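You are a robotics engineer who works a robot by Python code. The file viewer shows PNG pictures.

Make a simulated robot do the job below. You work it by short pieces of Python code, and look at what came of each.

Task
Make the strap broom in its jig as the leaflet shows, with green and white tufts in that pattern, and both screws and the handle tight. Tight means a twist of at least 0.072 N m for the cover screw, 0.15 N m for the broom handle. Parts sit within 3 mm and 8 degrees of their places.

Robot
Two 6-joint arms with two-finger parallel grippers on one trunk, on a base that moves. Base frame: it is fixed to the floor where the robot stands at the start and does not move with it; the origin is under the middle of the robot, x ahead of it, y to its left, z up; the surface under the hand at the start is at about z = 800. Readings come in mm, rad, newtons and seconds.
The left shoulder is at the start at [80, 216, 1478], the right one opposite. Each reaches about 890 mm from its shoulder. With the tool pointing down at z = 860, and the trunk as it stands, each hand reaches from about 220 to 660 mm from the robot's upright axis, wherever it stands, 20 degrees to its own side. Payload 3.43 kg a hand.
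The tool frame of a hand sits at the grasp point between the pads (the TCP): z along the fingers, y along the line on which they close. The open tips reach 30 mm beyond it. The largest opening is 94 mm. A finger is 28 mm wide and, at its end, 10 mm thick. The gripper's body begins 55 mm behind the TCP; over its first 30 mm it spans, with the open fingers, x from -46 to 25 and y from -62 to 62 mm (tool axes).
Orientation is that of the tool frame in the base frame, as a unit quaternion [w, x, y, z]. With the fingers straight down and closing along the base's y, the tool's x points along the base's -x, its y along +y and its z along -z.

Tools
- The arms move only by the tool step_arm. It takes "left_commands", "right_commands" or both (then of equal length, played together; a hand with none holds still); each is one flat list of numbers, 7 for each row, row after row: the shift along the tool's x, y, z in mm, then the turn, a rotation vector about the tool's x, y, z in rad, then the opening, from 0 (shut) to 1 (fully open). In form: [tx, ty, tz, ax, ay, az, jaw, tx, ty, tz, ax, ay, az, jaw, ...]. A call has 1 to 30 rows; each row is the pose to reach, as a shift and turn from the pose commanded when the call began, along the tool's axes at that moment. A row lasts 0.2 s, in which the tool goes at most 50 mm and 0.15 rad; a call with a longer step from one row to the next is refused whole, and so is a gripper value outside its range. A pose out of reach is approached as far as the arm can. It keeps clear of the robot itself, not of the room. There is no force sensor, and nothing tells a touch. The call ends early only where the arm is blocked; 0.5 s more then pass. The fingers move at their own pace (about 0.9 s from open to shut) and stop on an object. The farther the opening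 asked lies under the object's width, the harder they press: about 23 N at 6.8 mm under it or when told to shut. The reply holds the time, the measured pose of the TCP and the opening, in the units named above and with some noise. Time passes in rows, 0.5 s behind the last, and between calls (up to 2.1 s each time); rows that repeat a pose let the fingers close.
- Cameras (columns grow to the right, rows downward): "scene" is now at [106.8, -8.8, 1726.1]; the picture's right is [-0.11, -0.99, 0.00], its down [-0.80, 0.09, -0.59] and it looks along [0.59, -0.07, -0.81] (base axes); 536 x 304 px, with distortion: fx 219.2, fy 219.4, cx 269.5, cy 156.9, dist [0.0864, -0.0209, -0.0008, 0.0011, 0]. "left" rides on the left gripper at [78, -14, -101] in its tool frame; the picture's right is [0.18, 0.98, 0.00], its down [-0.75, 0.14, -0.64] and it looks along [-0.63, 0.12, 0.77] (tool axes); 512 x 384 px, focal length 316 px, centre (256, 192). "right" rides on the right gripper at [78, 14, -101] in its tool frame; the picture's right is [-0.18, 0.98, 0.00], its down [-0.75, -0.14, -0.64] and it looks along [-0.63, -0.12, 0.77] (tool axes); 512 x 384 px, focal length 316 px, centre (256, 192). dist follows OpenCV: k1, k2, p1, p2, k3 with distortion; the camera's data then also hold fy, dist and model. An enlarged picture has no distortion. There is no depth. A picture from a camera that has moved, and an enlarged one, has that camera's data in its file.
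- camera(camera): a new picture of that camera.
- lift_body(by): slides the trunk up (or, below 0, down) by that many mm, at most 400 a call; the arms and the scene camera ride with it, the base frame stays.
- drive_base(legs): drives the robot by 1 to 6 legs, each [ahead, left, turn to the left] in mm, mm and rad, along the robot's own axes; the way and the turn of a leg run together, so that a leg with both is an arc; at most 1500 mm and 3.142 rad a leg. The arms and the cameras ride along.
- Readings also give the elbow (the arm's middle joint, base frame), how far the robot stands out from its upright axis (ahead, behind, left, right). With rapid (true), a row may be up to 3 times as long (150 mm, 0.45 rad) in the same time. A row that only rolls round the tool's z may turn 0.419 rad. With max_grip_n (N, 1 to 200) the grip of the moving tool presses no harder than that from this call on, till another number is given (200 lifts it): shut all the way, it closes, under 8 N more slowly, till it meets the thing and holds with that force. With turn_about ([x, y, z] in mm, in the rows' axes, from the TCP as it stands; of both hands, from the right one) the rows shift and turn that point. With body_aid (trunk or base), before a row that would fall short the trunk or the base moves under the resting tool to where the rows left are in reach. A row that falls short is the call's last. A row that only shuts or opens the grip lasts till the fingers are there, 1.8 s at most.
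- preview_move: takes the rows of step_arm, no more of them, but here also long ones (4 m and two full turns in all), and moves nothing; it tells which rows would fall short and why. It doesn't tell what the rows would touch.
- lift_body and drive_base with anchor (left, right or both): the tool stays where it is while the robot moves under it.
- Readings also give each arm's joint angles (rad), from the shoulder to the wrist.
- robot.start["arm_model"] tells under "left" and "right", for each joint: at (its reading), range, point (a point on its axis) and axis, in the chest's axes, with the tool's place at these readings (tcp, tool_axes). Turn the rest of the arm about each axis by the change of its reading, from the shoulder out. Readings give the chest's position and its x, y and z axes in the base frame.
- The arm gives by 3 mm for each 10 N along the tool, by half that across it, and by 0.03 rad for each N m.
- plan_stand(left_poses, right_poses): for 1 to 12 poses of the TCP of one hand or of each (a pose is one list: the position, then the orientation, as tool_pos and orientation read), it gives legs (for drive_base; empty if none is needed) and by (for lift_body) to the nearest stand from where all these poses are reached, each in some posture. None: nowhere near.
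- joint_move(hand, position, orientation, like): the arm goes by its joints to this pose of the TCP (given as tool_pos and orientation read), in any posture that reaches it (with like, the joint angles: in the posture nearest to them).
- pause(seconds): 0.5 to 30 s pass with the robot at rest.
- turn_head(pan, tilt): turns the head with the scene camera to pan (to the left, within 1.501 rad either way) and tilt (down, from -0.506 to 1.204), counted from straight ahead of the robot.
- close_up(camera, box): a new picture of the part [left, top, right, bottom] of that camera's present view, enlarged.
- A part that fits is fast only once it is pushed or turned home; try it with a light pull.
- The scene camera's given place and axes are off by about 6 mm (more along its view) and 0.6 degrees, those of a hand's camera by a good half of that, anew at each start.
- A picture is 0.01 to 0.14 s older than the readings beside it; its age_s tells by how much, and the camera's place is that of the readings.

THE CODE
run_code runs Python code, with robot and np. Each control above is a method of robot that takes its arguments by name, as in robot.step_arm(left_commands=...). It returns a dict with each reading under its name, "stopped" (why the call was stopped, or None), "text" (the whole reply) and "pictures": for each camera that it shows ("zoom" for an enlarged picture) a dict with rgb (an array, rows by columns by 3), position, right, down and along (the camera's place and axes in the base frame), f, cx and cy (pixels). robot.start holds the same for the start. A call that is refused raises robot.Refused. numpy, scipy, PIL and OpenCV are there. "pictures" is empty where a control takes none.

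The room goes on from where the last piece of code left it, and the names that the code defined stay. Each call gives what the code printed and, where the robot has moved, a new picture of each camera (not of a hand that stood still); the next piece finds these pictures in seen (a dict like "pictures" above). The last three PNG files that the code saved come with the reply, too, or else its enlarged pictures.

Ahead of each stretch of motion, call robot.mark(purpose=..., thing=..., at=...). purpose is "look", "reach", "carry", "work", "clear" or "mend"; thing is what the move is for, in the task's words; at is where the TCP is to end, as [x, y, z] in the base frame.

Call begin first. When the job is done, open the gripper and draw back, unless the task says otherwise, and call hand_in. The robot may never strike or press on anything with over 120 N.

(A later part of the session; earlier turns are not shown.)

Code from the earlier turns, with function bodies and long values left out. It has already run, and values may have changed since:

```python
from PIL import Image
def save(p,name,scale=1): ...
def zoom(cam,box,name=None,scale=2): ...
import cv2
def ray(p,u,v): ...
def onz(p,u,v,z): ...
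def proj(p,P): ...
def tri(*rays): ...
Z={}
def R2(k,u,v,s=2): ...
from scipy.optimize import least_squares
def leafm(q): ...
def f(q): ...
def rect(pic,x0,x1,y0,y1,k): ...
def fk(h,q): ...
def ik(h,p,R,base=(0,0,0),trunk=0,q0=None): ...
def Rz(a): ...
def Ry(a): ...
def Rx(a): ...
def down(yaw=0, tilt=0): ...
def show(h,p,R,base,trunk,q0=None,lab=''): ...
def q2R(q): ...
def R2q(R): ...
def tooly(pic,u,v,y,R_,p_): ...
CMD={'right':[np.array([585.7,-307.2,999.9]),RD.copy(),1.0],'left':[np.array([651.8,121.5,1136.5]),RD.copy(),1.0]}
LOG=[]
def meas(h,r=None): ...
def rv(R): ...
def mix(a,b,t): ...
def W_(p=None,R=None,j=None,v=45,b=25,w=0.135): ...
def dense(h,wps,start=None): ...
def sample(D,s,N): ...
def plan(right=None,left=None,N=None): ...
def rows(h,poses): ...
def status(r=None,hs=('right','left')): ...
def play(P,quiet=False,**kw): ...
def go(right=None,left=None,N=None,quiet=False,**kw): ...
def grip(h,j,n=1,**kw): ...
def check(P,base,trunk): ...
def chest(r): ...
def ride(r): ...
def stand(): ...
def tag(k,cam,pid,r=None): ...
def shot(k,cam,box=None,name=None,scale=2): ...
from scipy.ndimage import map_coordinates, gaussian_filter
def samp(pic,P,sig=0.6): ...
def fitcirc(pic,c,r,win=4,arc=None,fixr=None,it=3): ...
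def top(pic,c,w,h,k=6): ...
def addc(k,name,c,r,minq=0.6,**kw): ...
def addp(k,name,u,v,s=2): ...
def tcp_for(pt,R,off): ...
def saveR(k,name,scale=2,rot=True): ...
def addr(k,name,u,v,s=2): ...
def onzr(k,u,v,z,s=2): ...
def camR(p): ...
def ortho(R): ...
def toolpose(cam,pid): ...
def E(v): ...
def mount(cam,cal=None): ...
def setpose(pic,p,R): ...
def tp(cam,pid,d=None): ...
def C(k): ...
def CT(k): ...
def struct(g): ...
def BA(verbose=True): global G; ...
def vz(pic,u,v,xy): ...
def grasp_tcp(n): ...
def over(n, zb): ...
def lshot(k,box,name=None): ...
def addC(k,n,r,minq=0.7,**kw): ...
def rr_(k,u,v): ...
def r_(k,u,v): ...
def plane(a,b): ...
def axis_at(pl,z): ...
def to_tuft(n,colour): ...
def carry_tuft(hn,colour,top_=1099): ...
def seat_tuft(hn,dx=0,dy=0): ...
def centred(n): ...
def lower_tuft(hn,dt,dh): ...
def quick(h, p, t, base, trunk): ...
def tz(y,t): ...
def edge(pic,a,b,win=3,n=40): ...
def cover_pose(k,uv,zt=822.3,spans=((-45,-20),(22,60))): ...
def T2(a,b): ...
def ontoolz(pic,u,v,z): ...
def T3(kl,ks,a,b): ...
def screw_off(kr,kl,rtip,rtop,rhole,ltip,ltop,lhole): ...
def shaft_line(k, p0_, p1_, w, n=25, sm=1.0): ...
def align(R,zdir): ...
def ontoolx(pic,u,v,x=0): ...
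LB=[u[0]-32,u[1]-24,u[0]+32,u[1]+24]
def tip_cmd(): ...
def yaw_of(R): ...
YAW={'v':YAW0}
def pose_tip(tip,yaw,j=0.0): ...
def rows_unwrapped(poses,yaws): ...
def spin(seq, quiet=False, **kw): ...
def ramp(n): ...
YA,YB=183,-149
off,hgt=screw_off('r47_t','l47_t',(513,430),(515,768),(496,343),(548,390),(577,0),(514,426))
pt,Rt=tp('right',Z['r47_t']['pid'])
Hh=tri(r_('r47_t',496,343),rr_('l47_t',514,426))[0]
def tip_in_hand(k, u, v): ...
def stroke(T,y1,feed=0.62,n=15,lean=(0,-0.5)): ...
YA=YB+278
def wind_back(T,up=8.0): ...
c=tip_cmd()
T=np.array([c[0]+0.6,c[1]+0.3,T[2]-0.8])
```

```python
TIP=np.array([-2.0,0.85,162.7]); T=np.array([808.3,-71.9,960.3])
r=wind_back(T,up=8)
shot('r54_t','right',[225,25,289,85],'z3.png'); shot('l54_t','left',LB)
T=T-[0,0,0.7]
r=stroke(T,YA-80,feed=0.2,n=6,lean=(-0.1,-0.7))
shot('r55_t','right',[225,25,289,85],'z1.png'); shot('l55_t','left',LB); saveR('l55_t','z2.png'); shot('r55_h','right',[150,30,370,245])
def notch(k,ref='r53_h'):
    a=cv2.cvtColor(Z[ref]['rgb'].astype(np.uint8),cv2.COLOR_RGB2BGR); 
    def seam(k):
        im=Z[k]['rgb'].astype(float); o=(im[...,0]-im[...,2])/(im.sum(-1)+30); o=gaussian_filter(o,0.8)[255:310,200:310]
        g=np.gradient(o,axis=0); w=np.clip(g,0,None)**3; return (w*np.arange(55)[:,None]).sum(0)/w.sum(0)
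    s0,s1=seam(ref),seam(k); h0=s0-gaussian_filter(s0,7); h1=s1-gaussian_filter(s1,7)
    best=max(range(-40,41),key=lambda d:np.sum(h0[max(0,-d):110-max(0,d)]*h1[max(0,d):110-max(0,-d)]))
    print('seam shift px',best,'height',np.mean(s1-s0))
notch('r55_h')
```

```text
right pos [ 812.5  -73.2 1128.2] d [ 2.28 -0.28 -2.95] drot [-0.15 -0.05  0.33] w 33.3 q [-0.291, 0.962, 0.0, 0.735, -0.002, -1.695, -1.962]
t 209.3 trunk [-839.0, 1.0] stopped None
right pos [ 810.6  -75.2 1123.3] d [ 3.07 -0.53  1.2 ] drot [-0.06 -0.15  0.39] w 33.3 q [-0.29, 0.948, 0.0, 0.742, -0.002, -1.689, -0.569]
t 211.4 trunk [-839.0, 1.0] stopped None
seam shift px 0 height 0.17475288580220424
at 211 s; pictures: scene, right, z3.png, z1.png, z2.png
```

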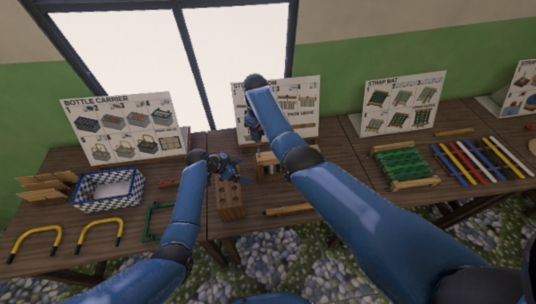

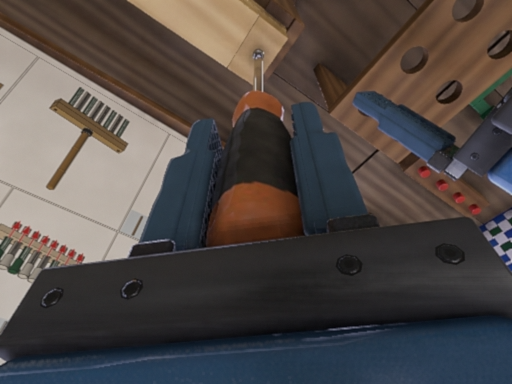

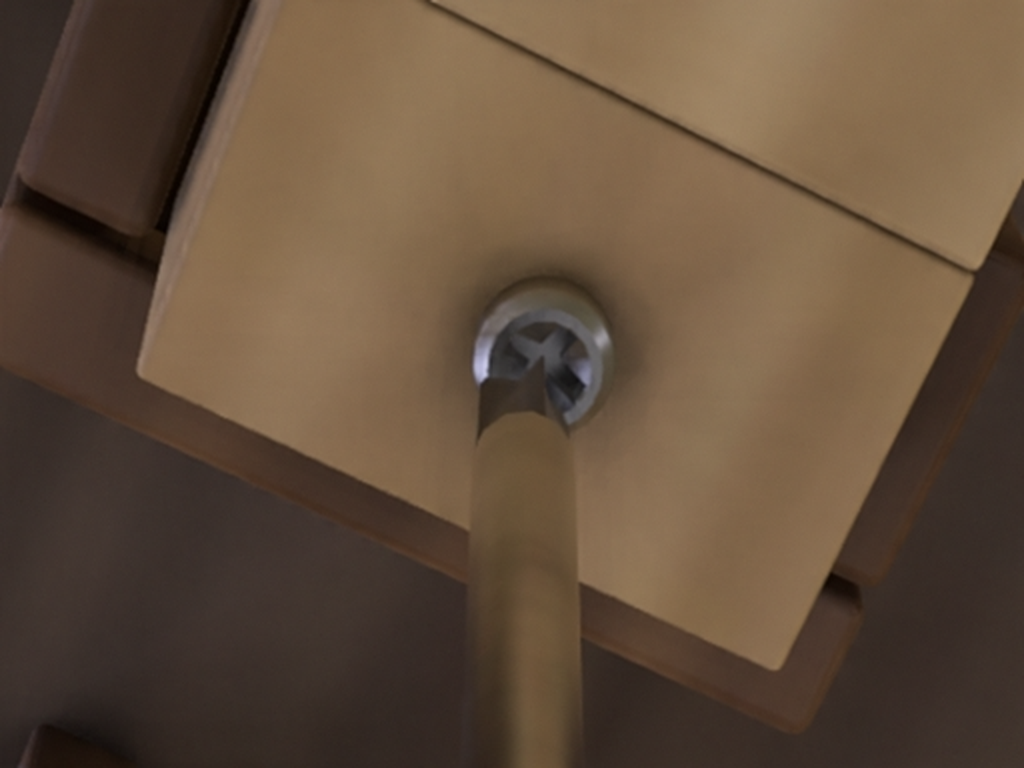

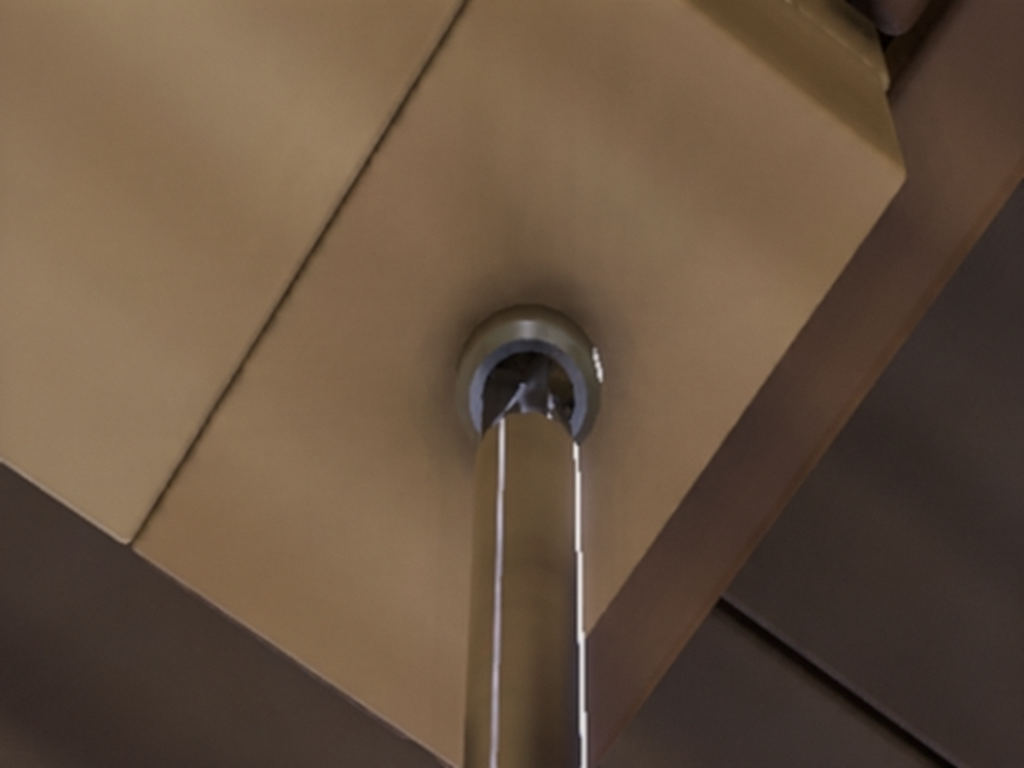

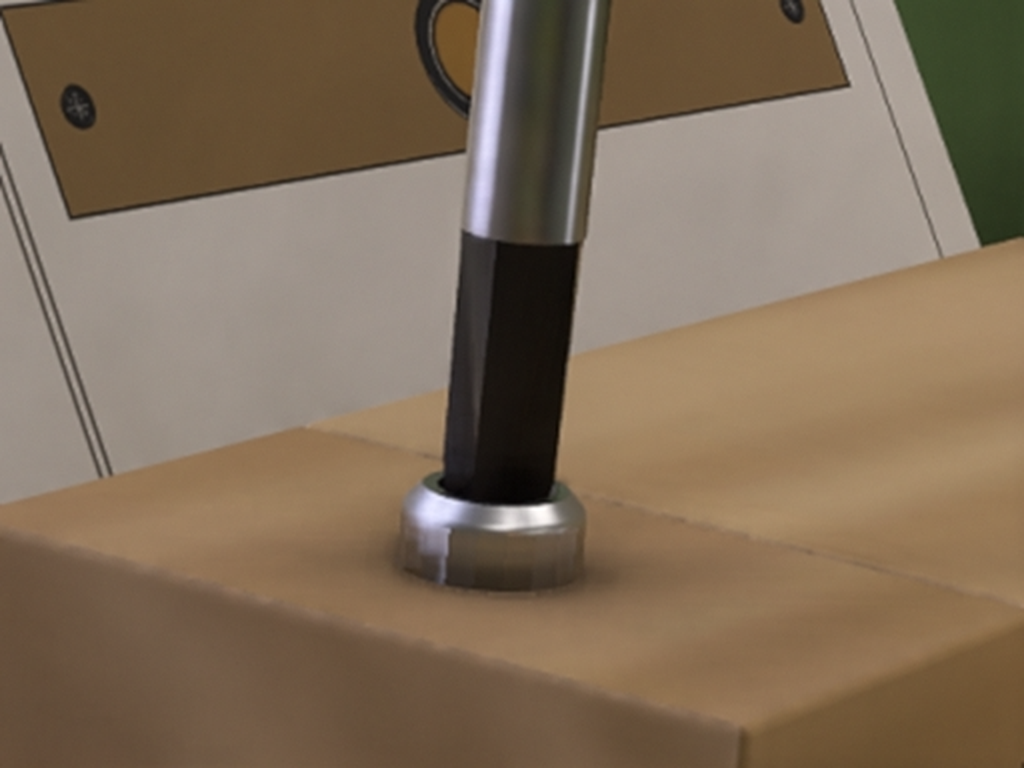

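```python
def turn_on(deg,n=5,feed=0.12):
    c=tip_cmd(); y0=YAW['v']; return spin([(c-[0,0,feed*u],y0-deg*u,0.0) for u in ramp(n)])
r=turn_on(70)
shot('r56_t','right',[225,25,289,85],'z1.png'); shot('l56_t','left',LB); saveR('l56_t','z2.png'); shot('r56_h','right',[150,30,370,245],'z3.png'); notch('r56_h')
```

```text
right pos [ 809.2  -74.4 1123.2] d [ 3.17 -1.72  1.22] drot [-0.29 -0.3   0.02] w 33.3 q [-0.297, 0.942, 0.0, 0.752, -0.007, -1.693, 0.663]
t 212.7 trunk [-839.0, 1.0] stopped None
seam shift px 0 height 0.2749781630372958
at 213 s; pictures: scene, right, z1.png, z2.png, z3.png
```

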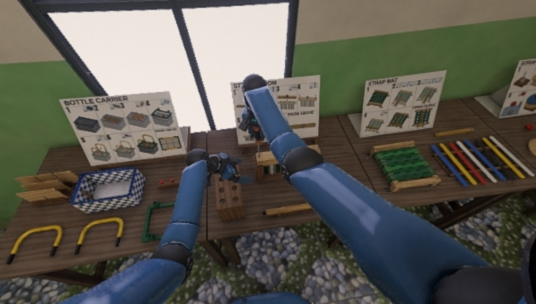

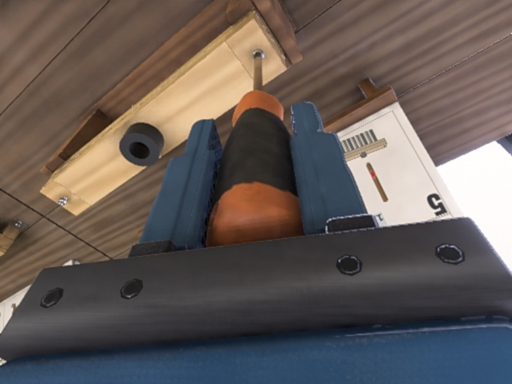

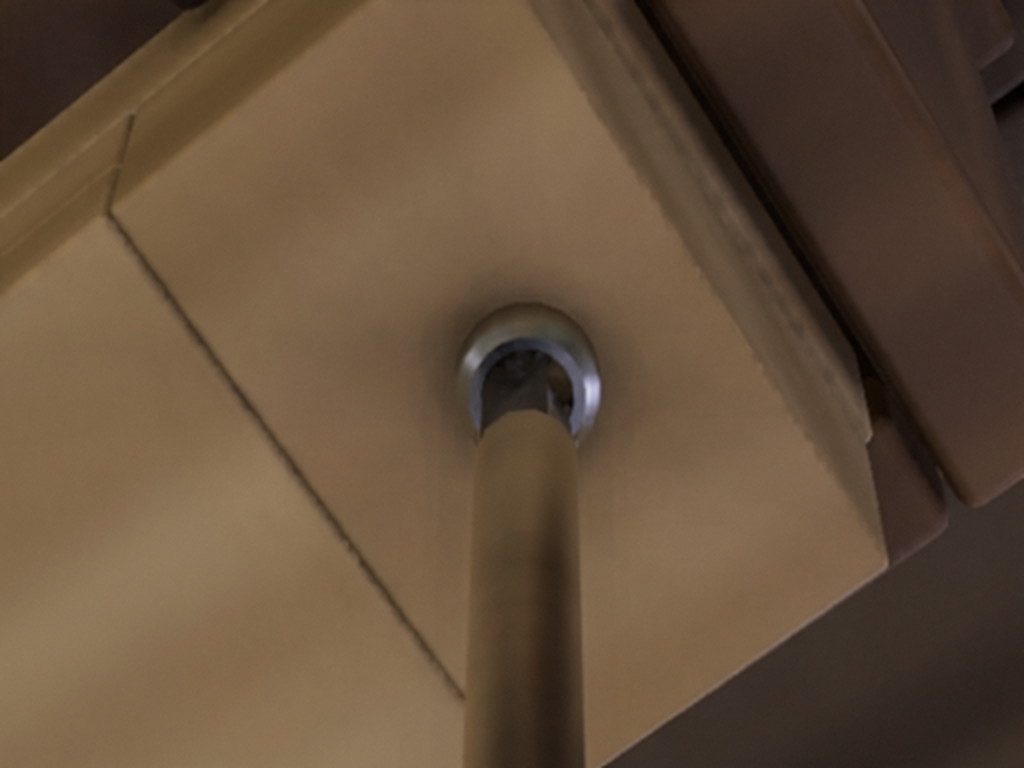

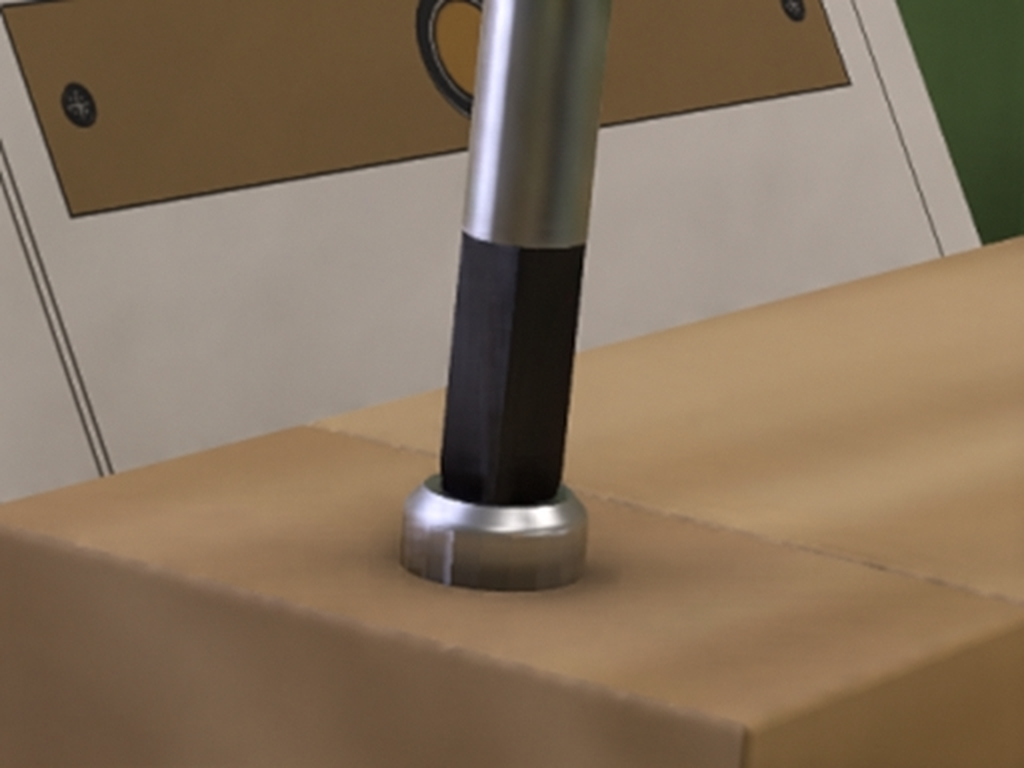

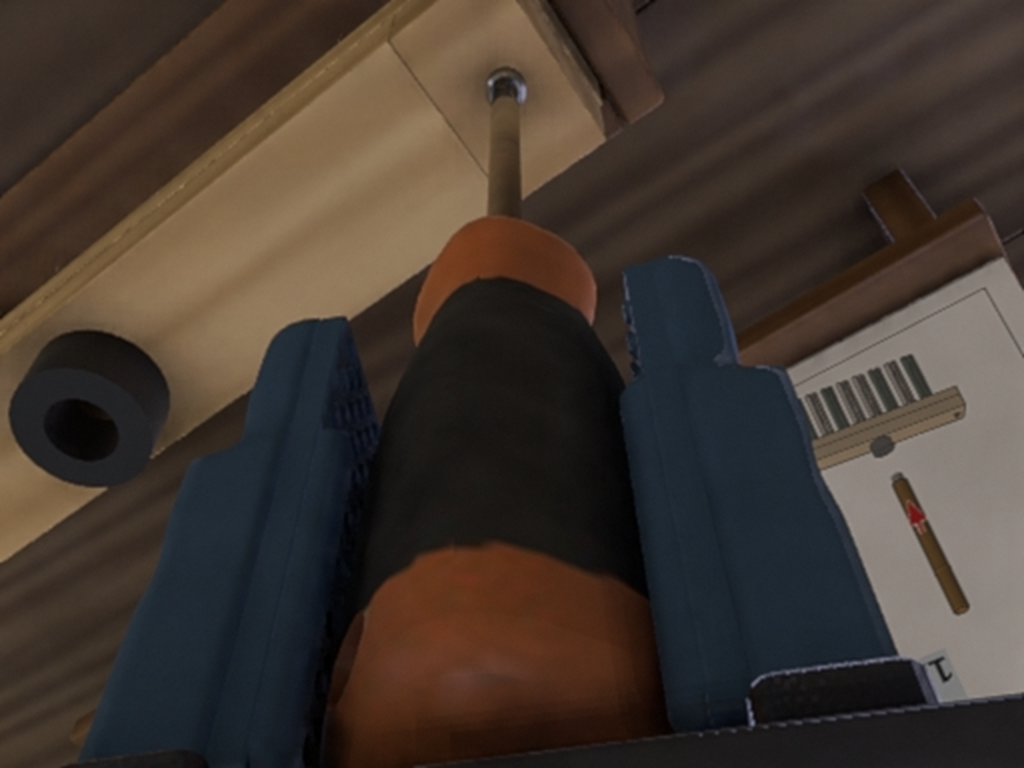

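```python
r=turn_on(64)
shot('r57_t','right',[225,25,289,85],'z1.png'); shot('l57_t','left',LB); saveR('l57_t','z2.png'); shot('r57_h','right',[150,30,370,245]); notch('r57_h')
def crop(k,box,s,rot=False):
    im=Image.fromarray(Z[k]['rgb'].astype(np.uint8)); im=im.rotate(180) if rot else im
    return im.crop(box).resize(((box[2]-box[0])*s,(box[3]-box[1])*s),Image.BICUBIC)
def sheet(ims,name,cols):
    w,h=ims[0].size; S=Image.new('RGB',(w*cols,h*((len(ims)+cols-1)//cols)))
    for i,m in enumerate(ims): S.paste(m,((i%cols)*w,(i//cols)*h))
    S.save(name)
def gam(im,g=0.55): return Image.fromarray((255*(np.array(im)/255.)**g).astype(np.uint8))
sheet([gam(crop(k,(225,145,305,225),4)) for k in ('r53_t','r55_t','r56_t','r57_t')]+[gam(crop(k,(195,220,305,305),3,True)).resize((320,247)) for k in ('l53_t','l55_t','l56_t','l57_t')],'z3.png',4)
```

```text
right pos [ 809.2  -71.6 1122. ] d [ 2.02 -0.92  0.14] drot [-0.31 -0.34  0.35] w 33.4 q [-0.298, 0.949, 0.0, 0.74, -0.005, -1.686, 1.778]
t 214.2 trunk [-839.0, 1.0] stopped None
seam shift px 0 height -0.27145206006303907
at 214 s; pictures: scene, right, z1.png, z2.png, z3.png
```

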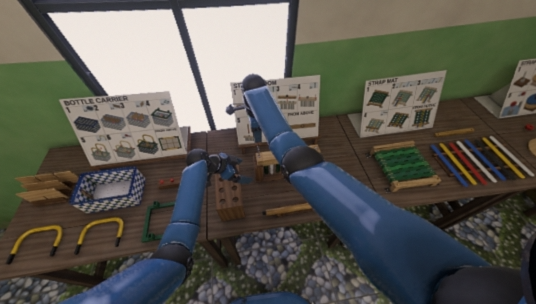

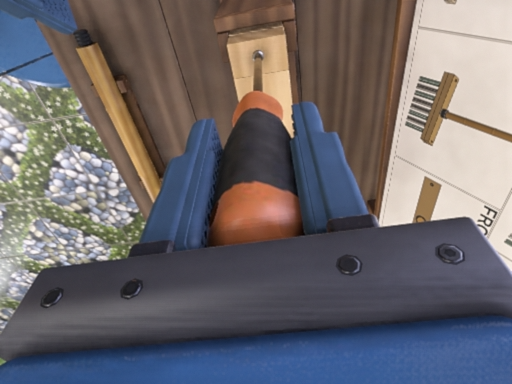

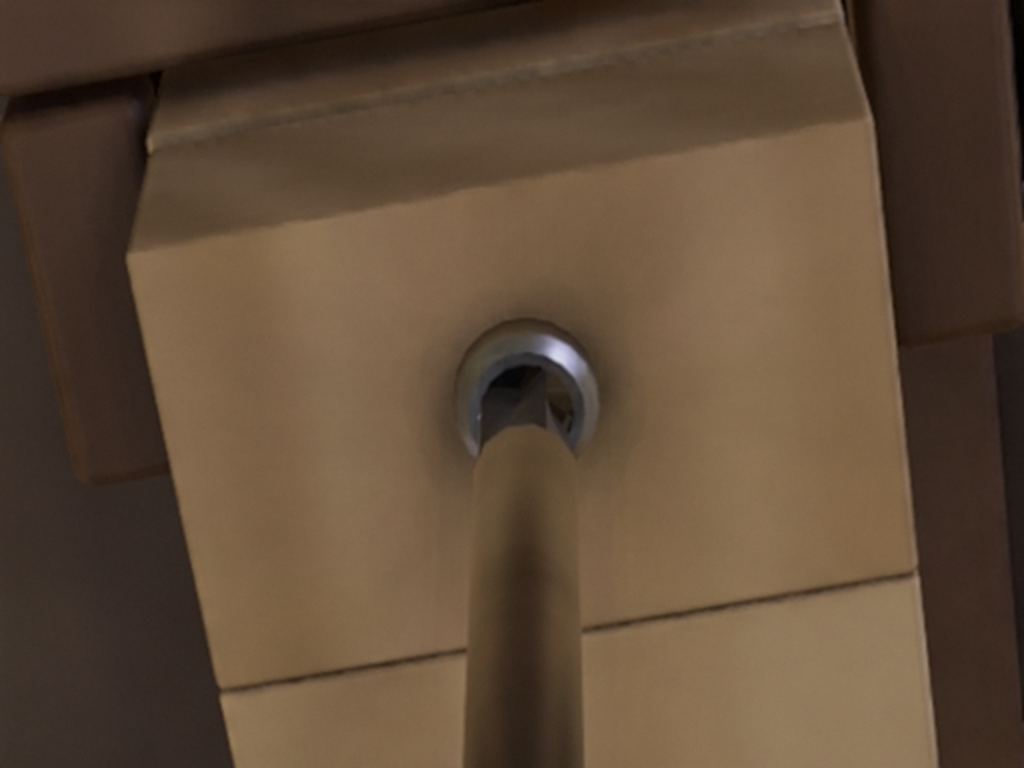

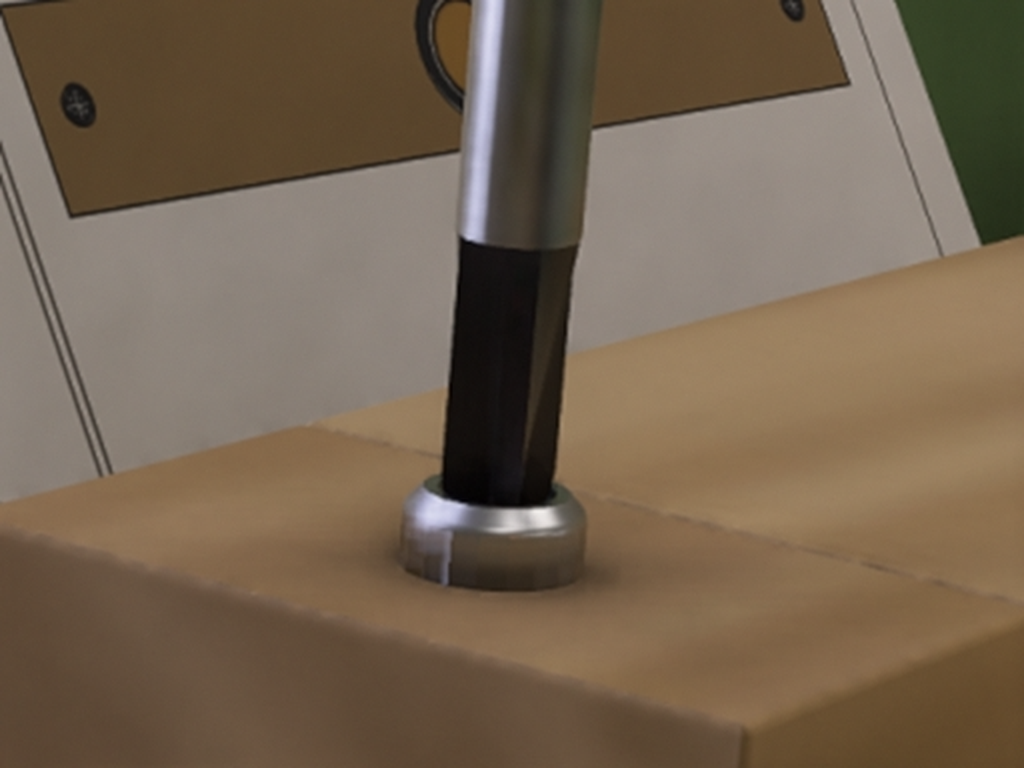

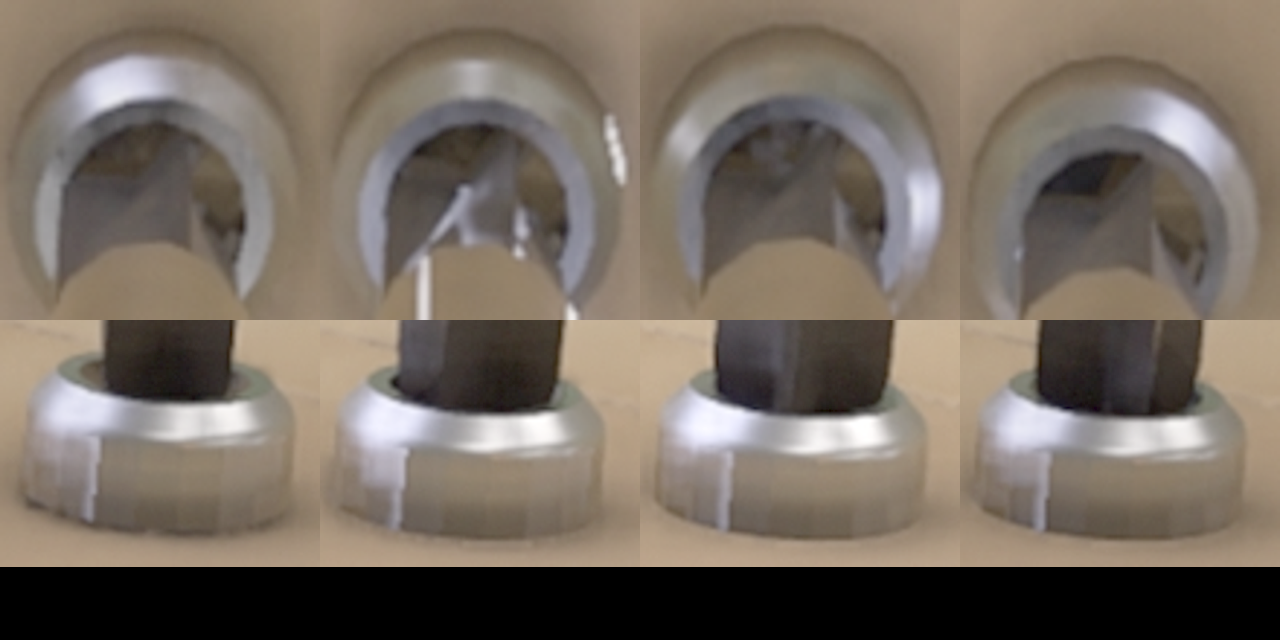

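```python
def gray(k): return cv2.cvtColor(Z[k]['rgb'].astype(np.uint8),cv2.COLOR_RGB2GRAY).astype(np.float32)[::-1,::-1].copy()
def reg(k0,k1,box,init=(0,0)):
    a,b=gray(k0),gray(k1); m=np.zeros(a.shape,np.uint8); m[box[1]:box[3],box[0]:box[2]]=1
    ys,xs=np.nonzero(m); A=gaussian_filter(a,0.8)[ys,xs]; Bs=gaussian_filter(b,0.8)
    def f(d):
        v=map_coordinates(Bs,[ys+d[1],xs+d[0]],order=3,prefilter=False); X=np.c_[v,np.ones_like(v)]; return X@np.linalg.lstsq(X,A,rcond=None)[0]-A
    best=min(((dx,dy) for dx in range(-6,7,2) for dy in range(-8,9,2)),key=lambda d:np.sum(f(np.array(d,float)+init)**2))
    s=least_squares(f,np.array(best,float)+init+0.1,diff_step=None,x_scale=1.0); return s.x,np.sqrt(np.mean(s.fun**2))
prev='l51_t'
for k in ('l53_t','l55_t','l56_t','l57_t'):
    c1,_=reg(prev,k,(330,300,420,380)); c2,_=reg(prev,k,(60,205,190,290)); h,e=reg(prev,k,(205,252,295,268) if prev!='l51_t' else (205,245,295,262))
    print(prev,k,'cover',c1,c2,'head',h,e,'sank mm %.3f'%((h[1]-(c1[1]+c2[1])/2)/10.15)); prev=k
def avgshot(k,cam,box,n=6):
    zs=[zoom(cam,box) for _ in range(n)]; Z[k]=zs[0]; Z[k]['rgb']=np.mean([z_['rgb'] for z_ in zs],0); tag(k,cam,len(LOG))
avgshot('r57_a','right',[242,38,274,66],8)
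sheet([gam(crop('r57_a',(205,140,325,250),8),0.45)],'z1.png',1)
```

```text
l51_t l53_t cover [ 1.77 -0.99] [ 1.8  -0.79] head [0.91 5.21] 6.9531918 sank mm 0.601
l53_t l55_t cover [-4.1   2.18] [-2.72  2.23] head [-3.7   3.98] 8.531509 sank mm 0.174
l55_t l56_t cover [ 1.01 -0.52] [-0.16 -0.75] head [1.14 0.75] 8.302295 sank mm 0.137
l56_t l57_t cover [-0.21  0.1 ] [-0.54 -0.01] head [-0.68  0.47] 4.0893655 sank mm 0.042
at 214 s; pictures: z1.png
```

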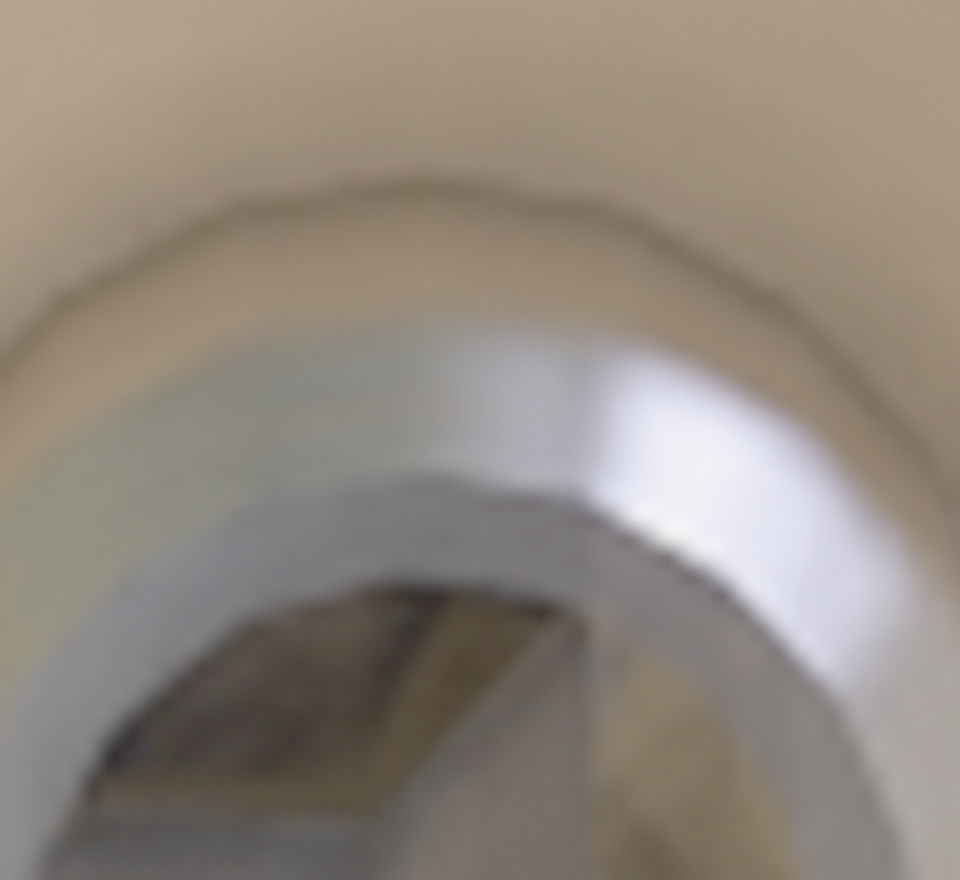

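```python
print(LB, TIP, T, YAW, YA, YB, CMD['right'][0], tip_cmd())
print(list(Z.keys())[-40:])
shot('s60','scene',None,'a.png',2)
shot('l60','left',None); saveR('l60','b.png')
shot('r60','right',None,'c.png')
```

```text
[np.float64(274.59458817114415), np.float64(152.25554851409103), np.float64(338.59458817114415), np.float64(200.25554851409103)] [ -2.     0.85 162.7 ] [808.3 -71.9 959.6] {'v': np.float64(-85.0)} 129 -149 [ 807.18  -70.68 1121.86] [808.2  -72.6  959.16]
['r42_t', 'l42', 'l42_t', 's42', 'r43_t', 'l43_t', 'r44_t', 'l44_t', 'r44', 'r45_t', 'l45_t', 'r46_t', 'l46_t', 'r47_t', 'l47_t', 'r48_t', 'l48_t', 'r49_t', 'l49_t', 'r50_t', 'l50_t', 'r51_t', 'l51_t', 'r52_t', 'l52_t', 'r53_t', 'l53_t', 'r53_h', 'r54_t', 'l54_t', 'r55_t', 'l55_t', 'r55_h', 'r56_t', 'l56_t', 'r56_h', 'r57_t', 'l57_t', 'r57_h', 'r57_a']
at 214 s; pictures: a.png, b.png, c.png
```

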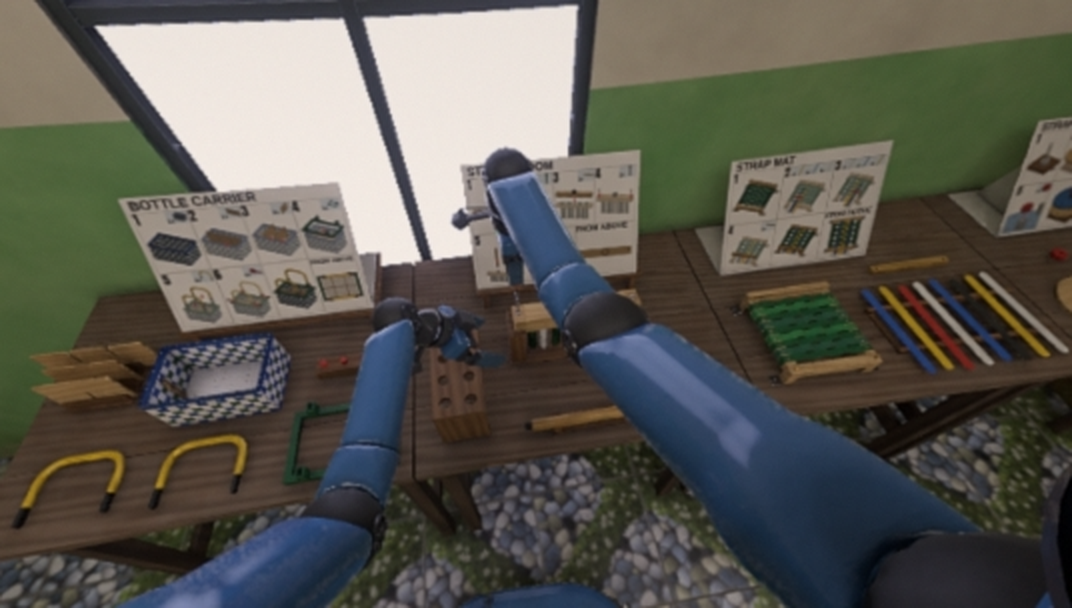

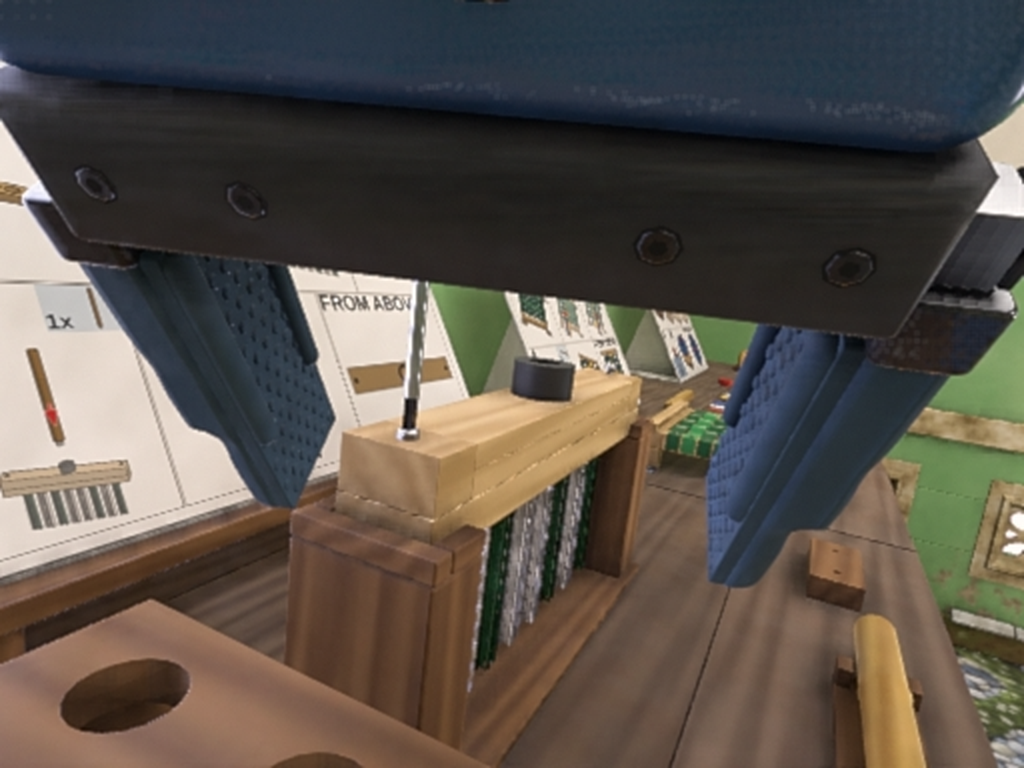

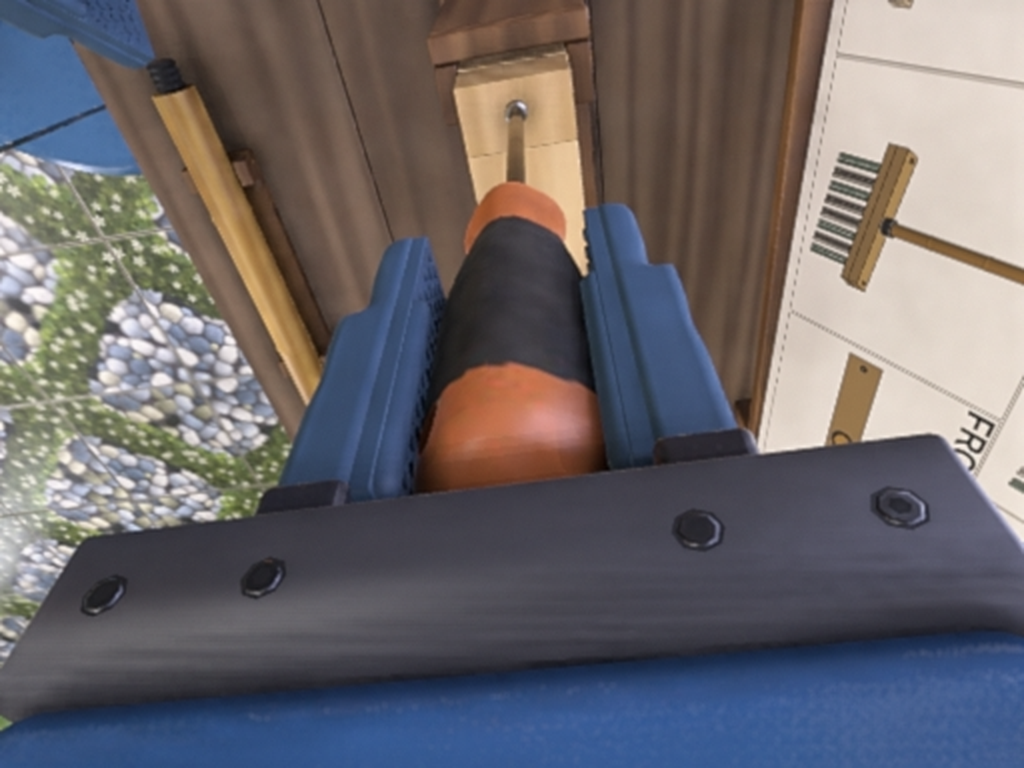

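```python
avgshot('l60_t','left',LB,6)
ims=[crop(k,(150,60,370,330),2,True) for k in ['l53_t','l54_t','l55_t','l56_t','l57_t','l60_t']]
sheet(ims,'a.png',3)
ims=[gam(crop(k,(150,80,370,330),2)) for k in ['r53_t','r54_t','r55_t','r56_t','r57_t','r57_a']]
sheet(ims,'b.png',3)
for r,c in LOG[-6:]:
    p,R=meas('right',r); print(r['clock'],p-c['right'][0],np.degrees(rv(R@c['right'][1].T)),r['right_width'],r['right_joint angles'])
```

```text
202.5 [ 3.98 -2.06 -2.75] [-0.26  0.25  0.33] 33.3 [-0.291, 0.963, 0.0, 0.731, -0.003, -1.7, -1.962]
206.0 [ 2.77 -2.05 -0.05] [-0.33 -0.09  0.1 ] 33.3 [-0.297, 0.967, 0.0, 0.707, -0.005, -1.676, 2.897]
209.3 [ 2.28 -0.28 -2.95] [-0.15 -0.05  0.33] 33.3 [-0.291, 0.962, 0.0, 0.735, -0.002, -1.695, -1.962]
211.4 [ 3.07 -0.53  1.2 ] [-0.06 -0.15  0.39] 33.3 [-0.29, 0.948, 0.0, 0.742, -0.002, -1.689, -0.569]
212.7 [ 3.17 -1.72  1.22] [-0.29 -0.3   0.02] 33.3 [-0.297, 0.942, 0.0, 0.752, -0.007, -1.693, 0.663]
214.2 [ 2.02 -0.92  0.14] [-0.31 -0.34  0.35] 33.4 [-0.298, 0.949, 0.0, 0.74, -0.005, -1.686, 1.778]
at 214 s; pictures: a.png, b.png
```

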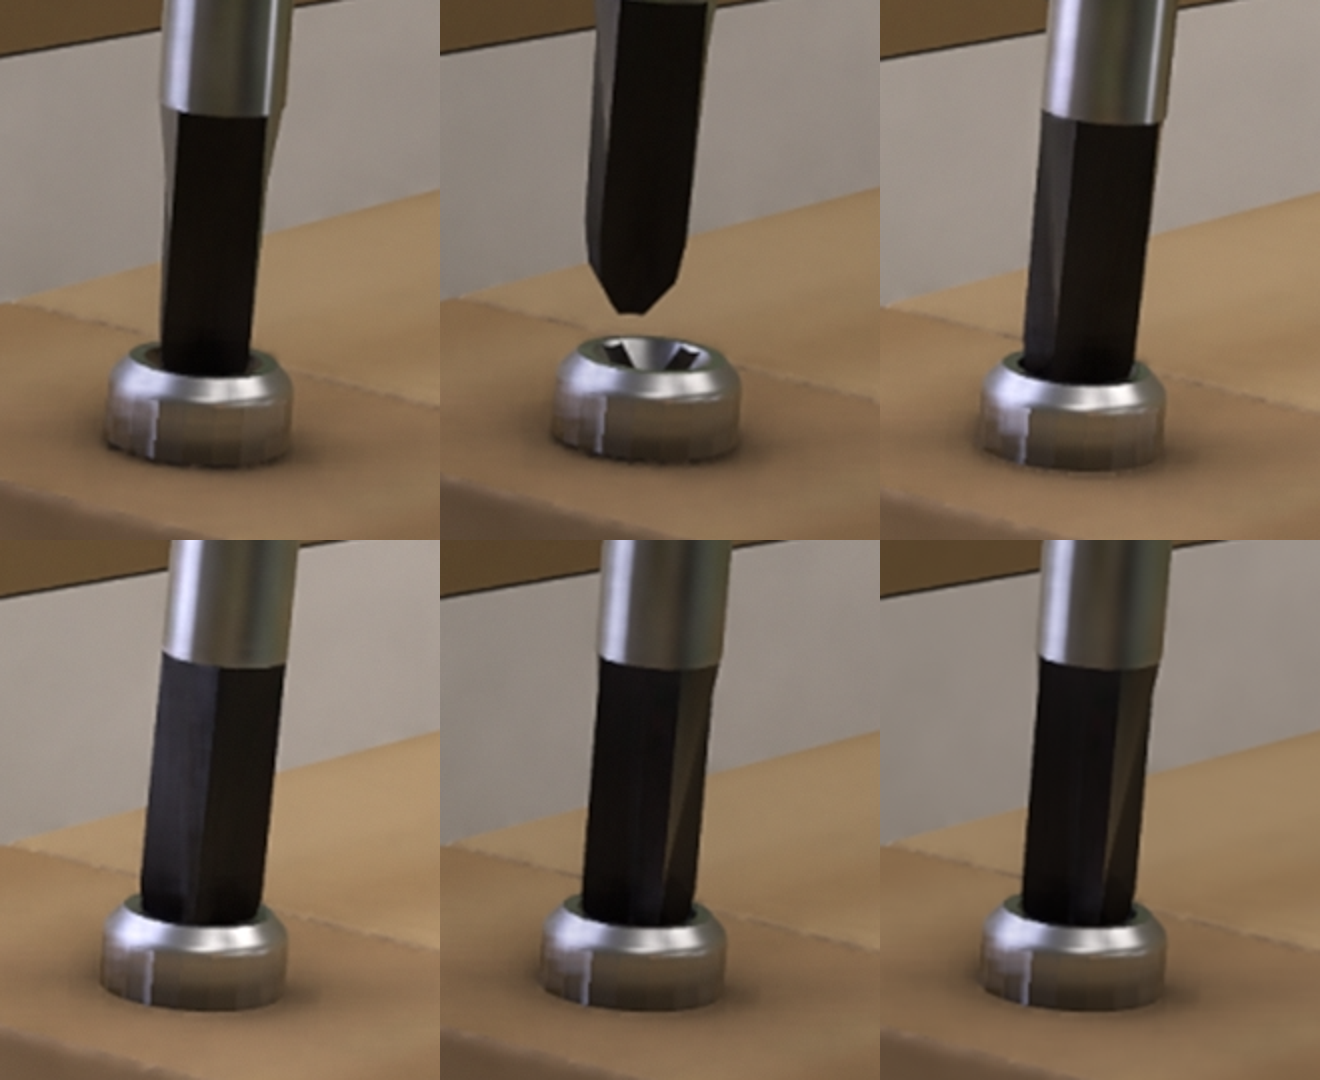

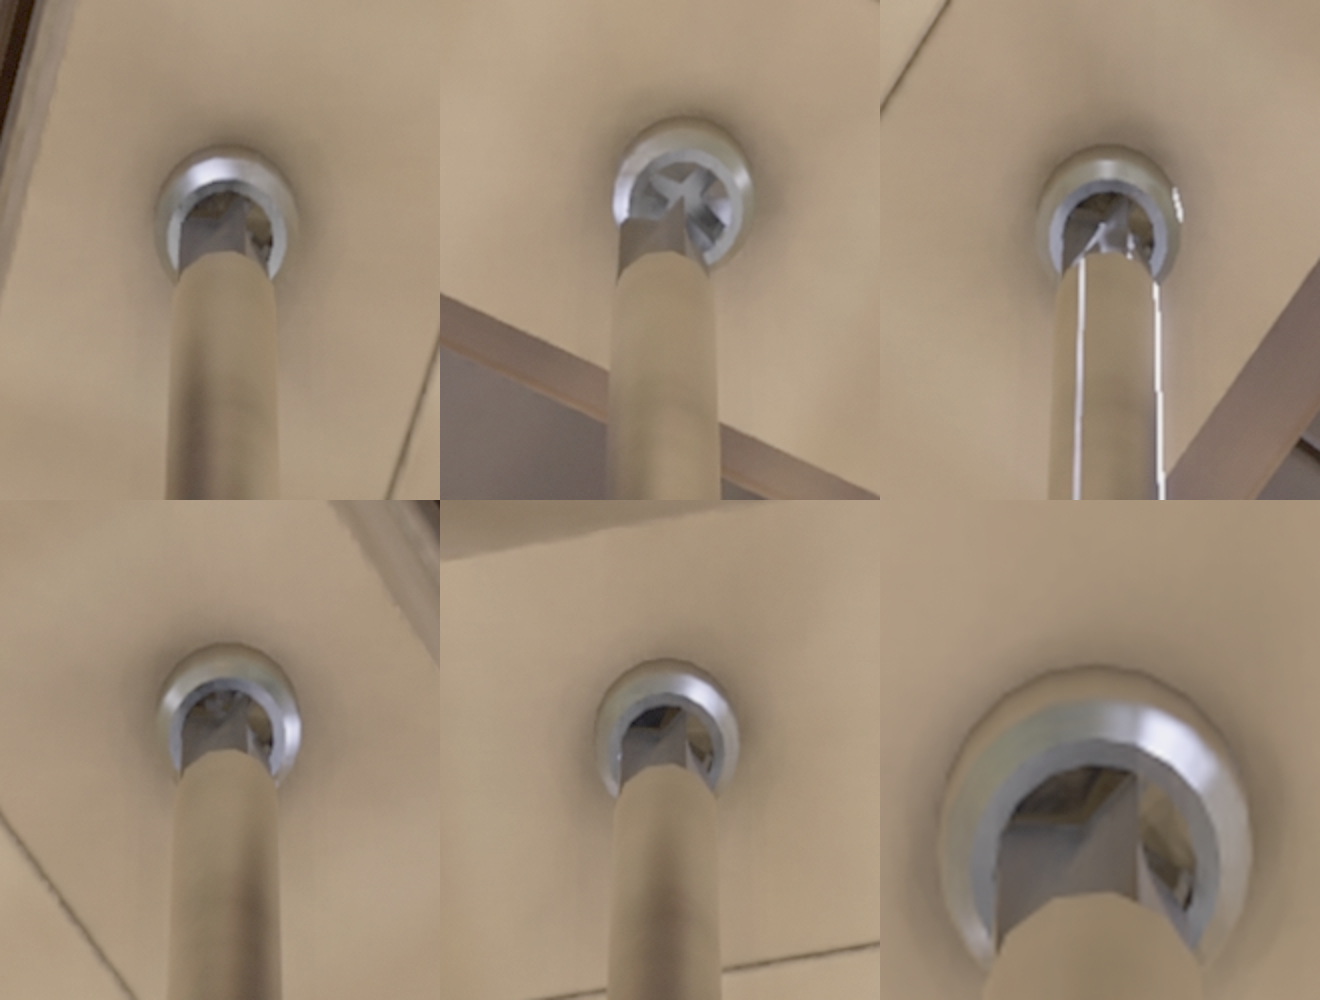

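```python
robot.mark(purpose='work',thing='left cover screw',at=[809,-72,1120])
c=tip_cmd(); y0=YAW['v']
seq=[(c-[0,0,0.6],y0,0.0),(c-[0,0,1.8],y0,0.0),(c-[0,0,2.8],y0-2,0.0)]+[(c-[0,0,3.0],y0-2-62*u,0.0) for u in ramp(5)]
spin(seq,max_grip_n=25)
avgshot('l61_t','left',LB,6); avgshot('r61_t','right',[225,25,289,85],4); shot('r61_h','right',[150,30,370,245]); notch('r61_h')
ims=[crop(k,(150,60,370,330),2,True) for k in ['l56_t','l60_t','l61_t']]+[gam(crop(k,(150,80,370,350),2)) for k in ['r56_t','r57_t','r61_t']]
sheet(ims,'a.png',3)
H_,W__=Z['l61_t']['rgb'].shape[:2]
print(H_,W__)
def rb(b): return (W__-b[2],H_-b[3],W__-b[0],H_-b[1])
for a,b in (('l56_t','l60_t'),('l60_t','l61_t')):
    print(a,b,'head',reg(a,b,rb((195,258,300,280)))[0],'bg',reg(a,b,rb((20,200,170,340)))[0],reg(a,b,rb((330,150,480,340)))[0])
```

```text
right pos [ 812.3  -72.1 1122.1] d [ 2.82 -1.26  3.24] drot [-0.41 -0.23  0.43] w 33.2 q [-0.297, 0.974, 0.0, 0.688, -0.009, -1.663, 2.892]
t 216.1 trunk [-839.0, 1.0] stopped None
seam shift px 0 height -0.4665400031167966
384 512
l56_t l60_t head [-3.06  0.75] bg [-0.35 -0.  ] [-0.33  0.  ]
l60_t l61_t head [-7.45  3.42] bg [-1.87  2.32] [-2.16  2.65]
at 216 s; pictures: scene, right, a.png
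```

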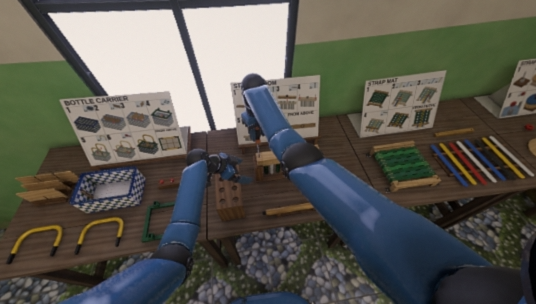

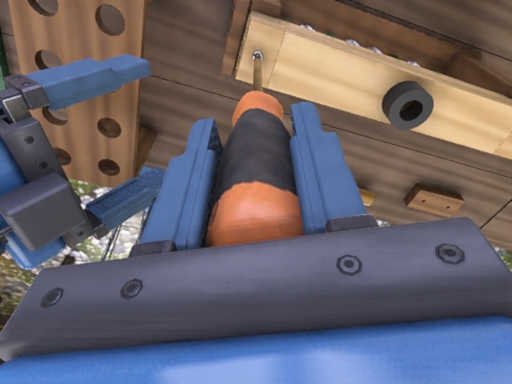

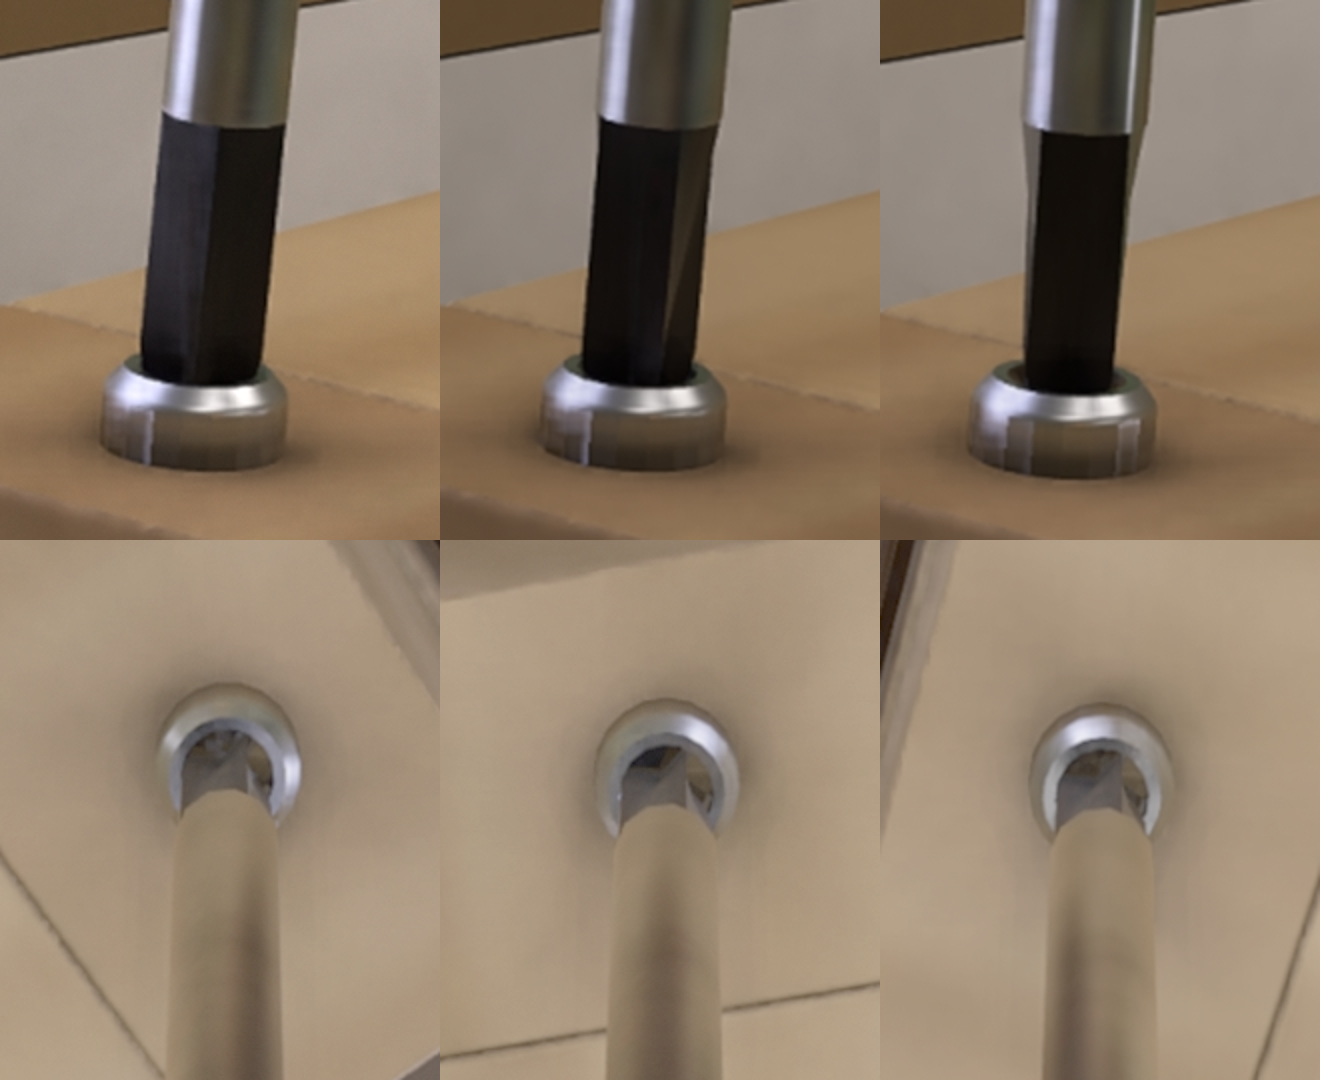

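```python
def prof(k,cx,w=14):
    g=gray(k)[::-1,::-1]; return gaussian_filter(g[:,int(cx-w):int(cx+w)].mean(1),0.7)
import matplotlib
matplotlib.use('Agg')
```

```text
Traceback (most recent call last):
  File "code100", line 3, in <module>
    import matplotlib
ModuleNotFoundError: No module named 'matplotlib'
at 216 s; pictures: none, as the robot has not moved
```

```python
def rb(b): return (512-b[2],384-b[3],512-b[0],384-b[1])
for a,b in (('l54_t','l55_t'),('l55_t','l56_t'),('l56_t','l57_t'),('l57_t','l60_t'),('l60_t','l61_t')):
    h=reg(a,b,rb((195,252,300,272)))[0]; f=reg(a,b,rb((200,284,295,302)))[0]; e=reg(a,b,rb((60,290,260,380)))[0]; e2=reg(a,b,rb((310,240,500,330)))[0]
    print(a,b,'head',h,'foot',f,'cover edge',e,e2,'sink mm',(h[1]-f[1])/11.6)
sheet([gam(crop(k,(0,150,512,384),1,True),0.8) for k in ['l54_t','l55_t','l56_t','l57_t','l60_t','l61_t']],'a.png',2)
```

```text
l54_t l55_t head [ 8.78 12.2 ] foot [13.88 15.55] cover edge [0.95 2.51] [-3.45  3.27] sink mm -0.2887158741565443
l55_t l56_t head [0.99 1.81] foot [-0.67 13.43] cover edge [ 0.7  -0.74] [ 0.4  -0.79] sink mm -1.0017958465283208
l56_t l57_t head [-3.11  0.66] foot [-4.45 11.24] cover edge [-2.59  0.12] [-0.34  0.  ] sink mm -0.9122313018073587
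l57_t l60_t head [ 0.   -0.01] foot [-0.01  0.03] cover edge [0. 0.] [ 0.01 -0.  ] sink mm -0.003333864991087988
l60_t l61_t head [-7.13  3.35] foot [-9.12 21.47] cover edge [-3.07  2.36] [-2.2   2.64] sink mm -1.562287131316108
at 216 s; pictures: a.png
```

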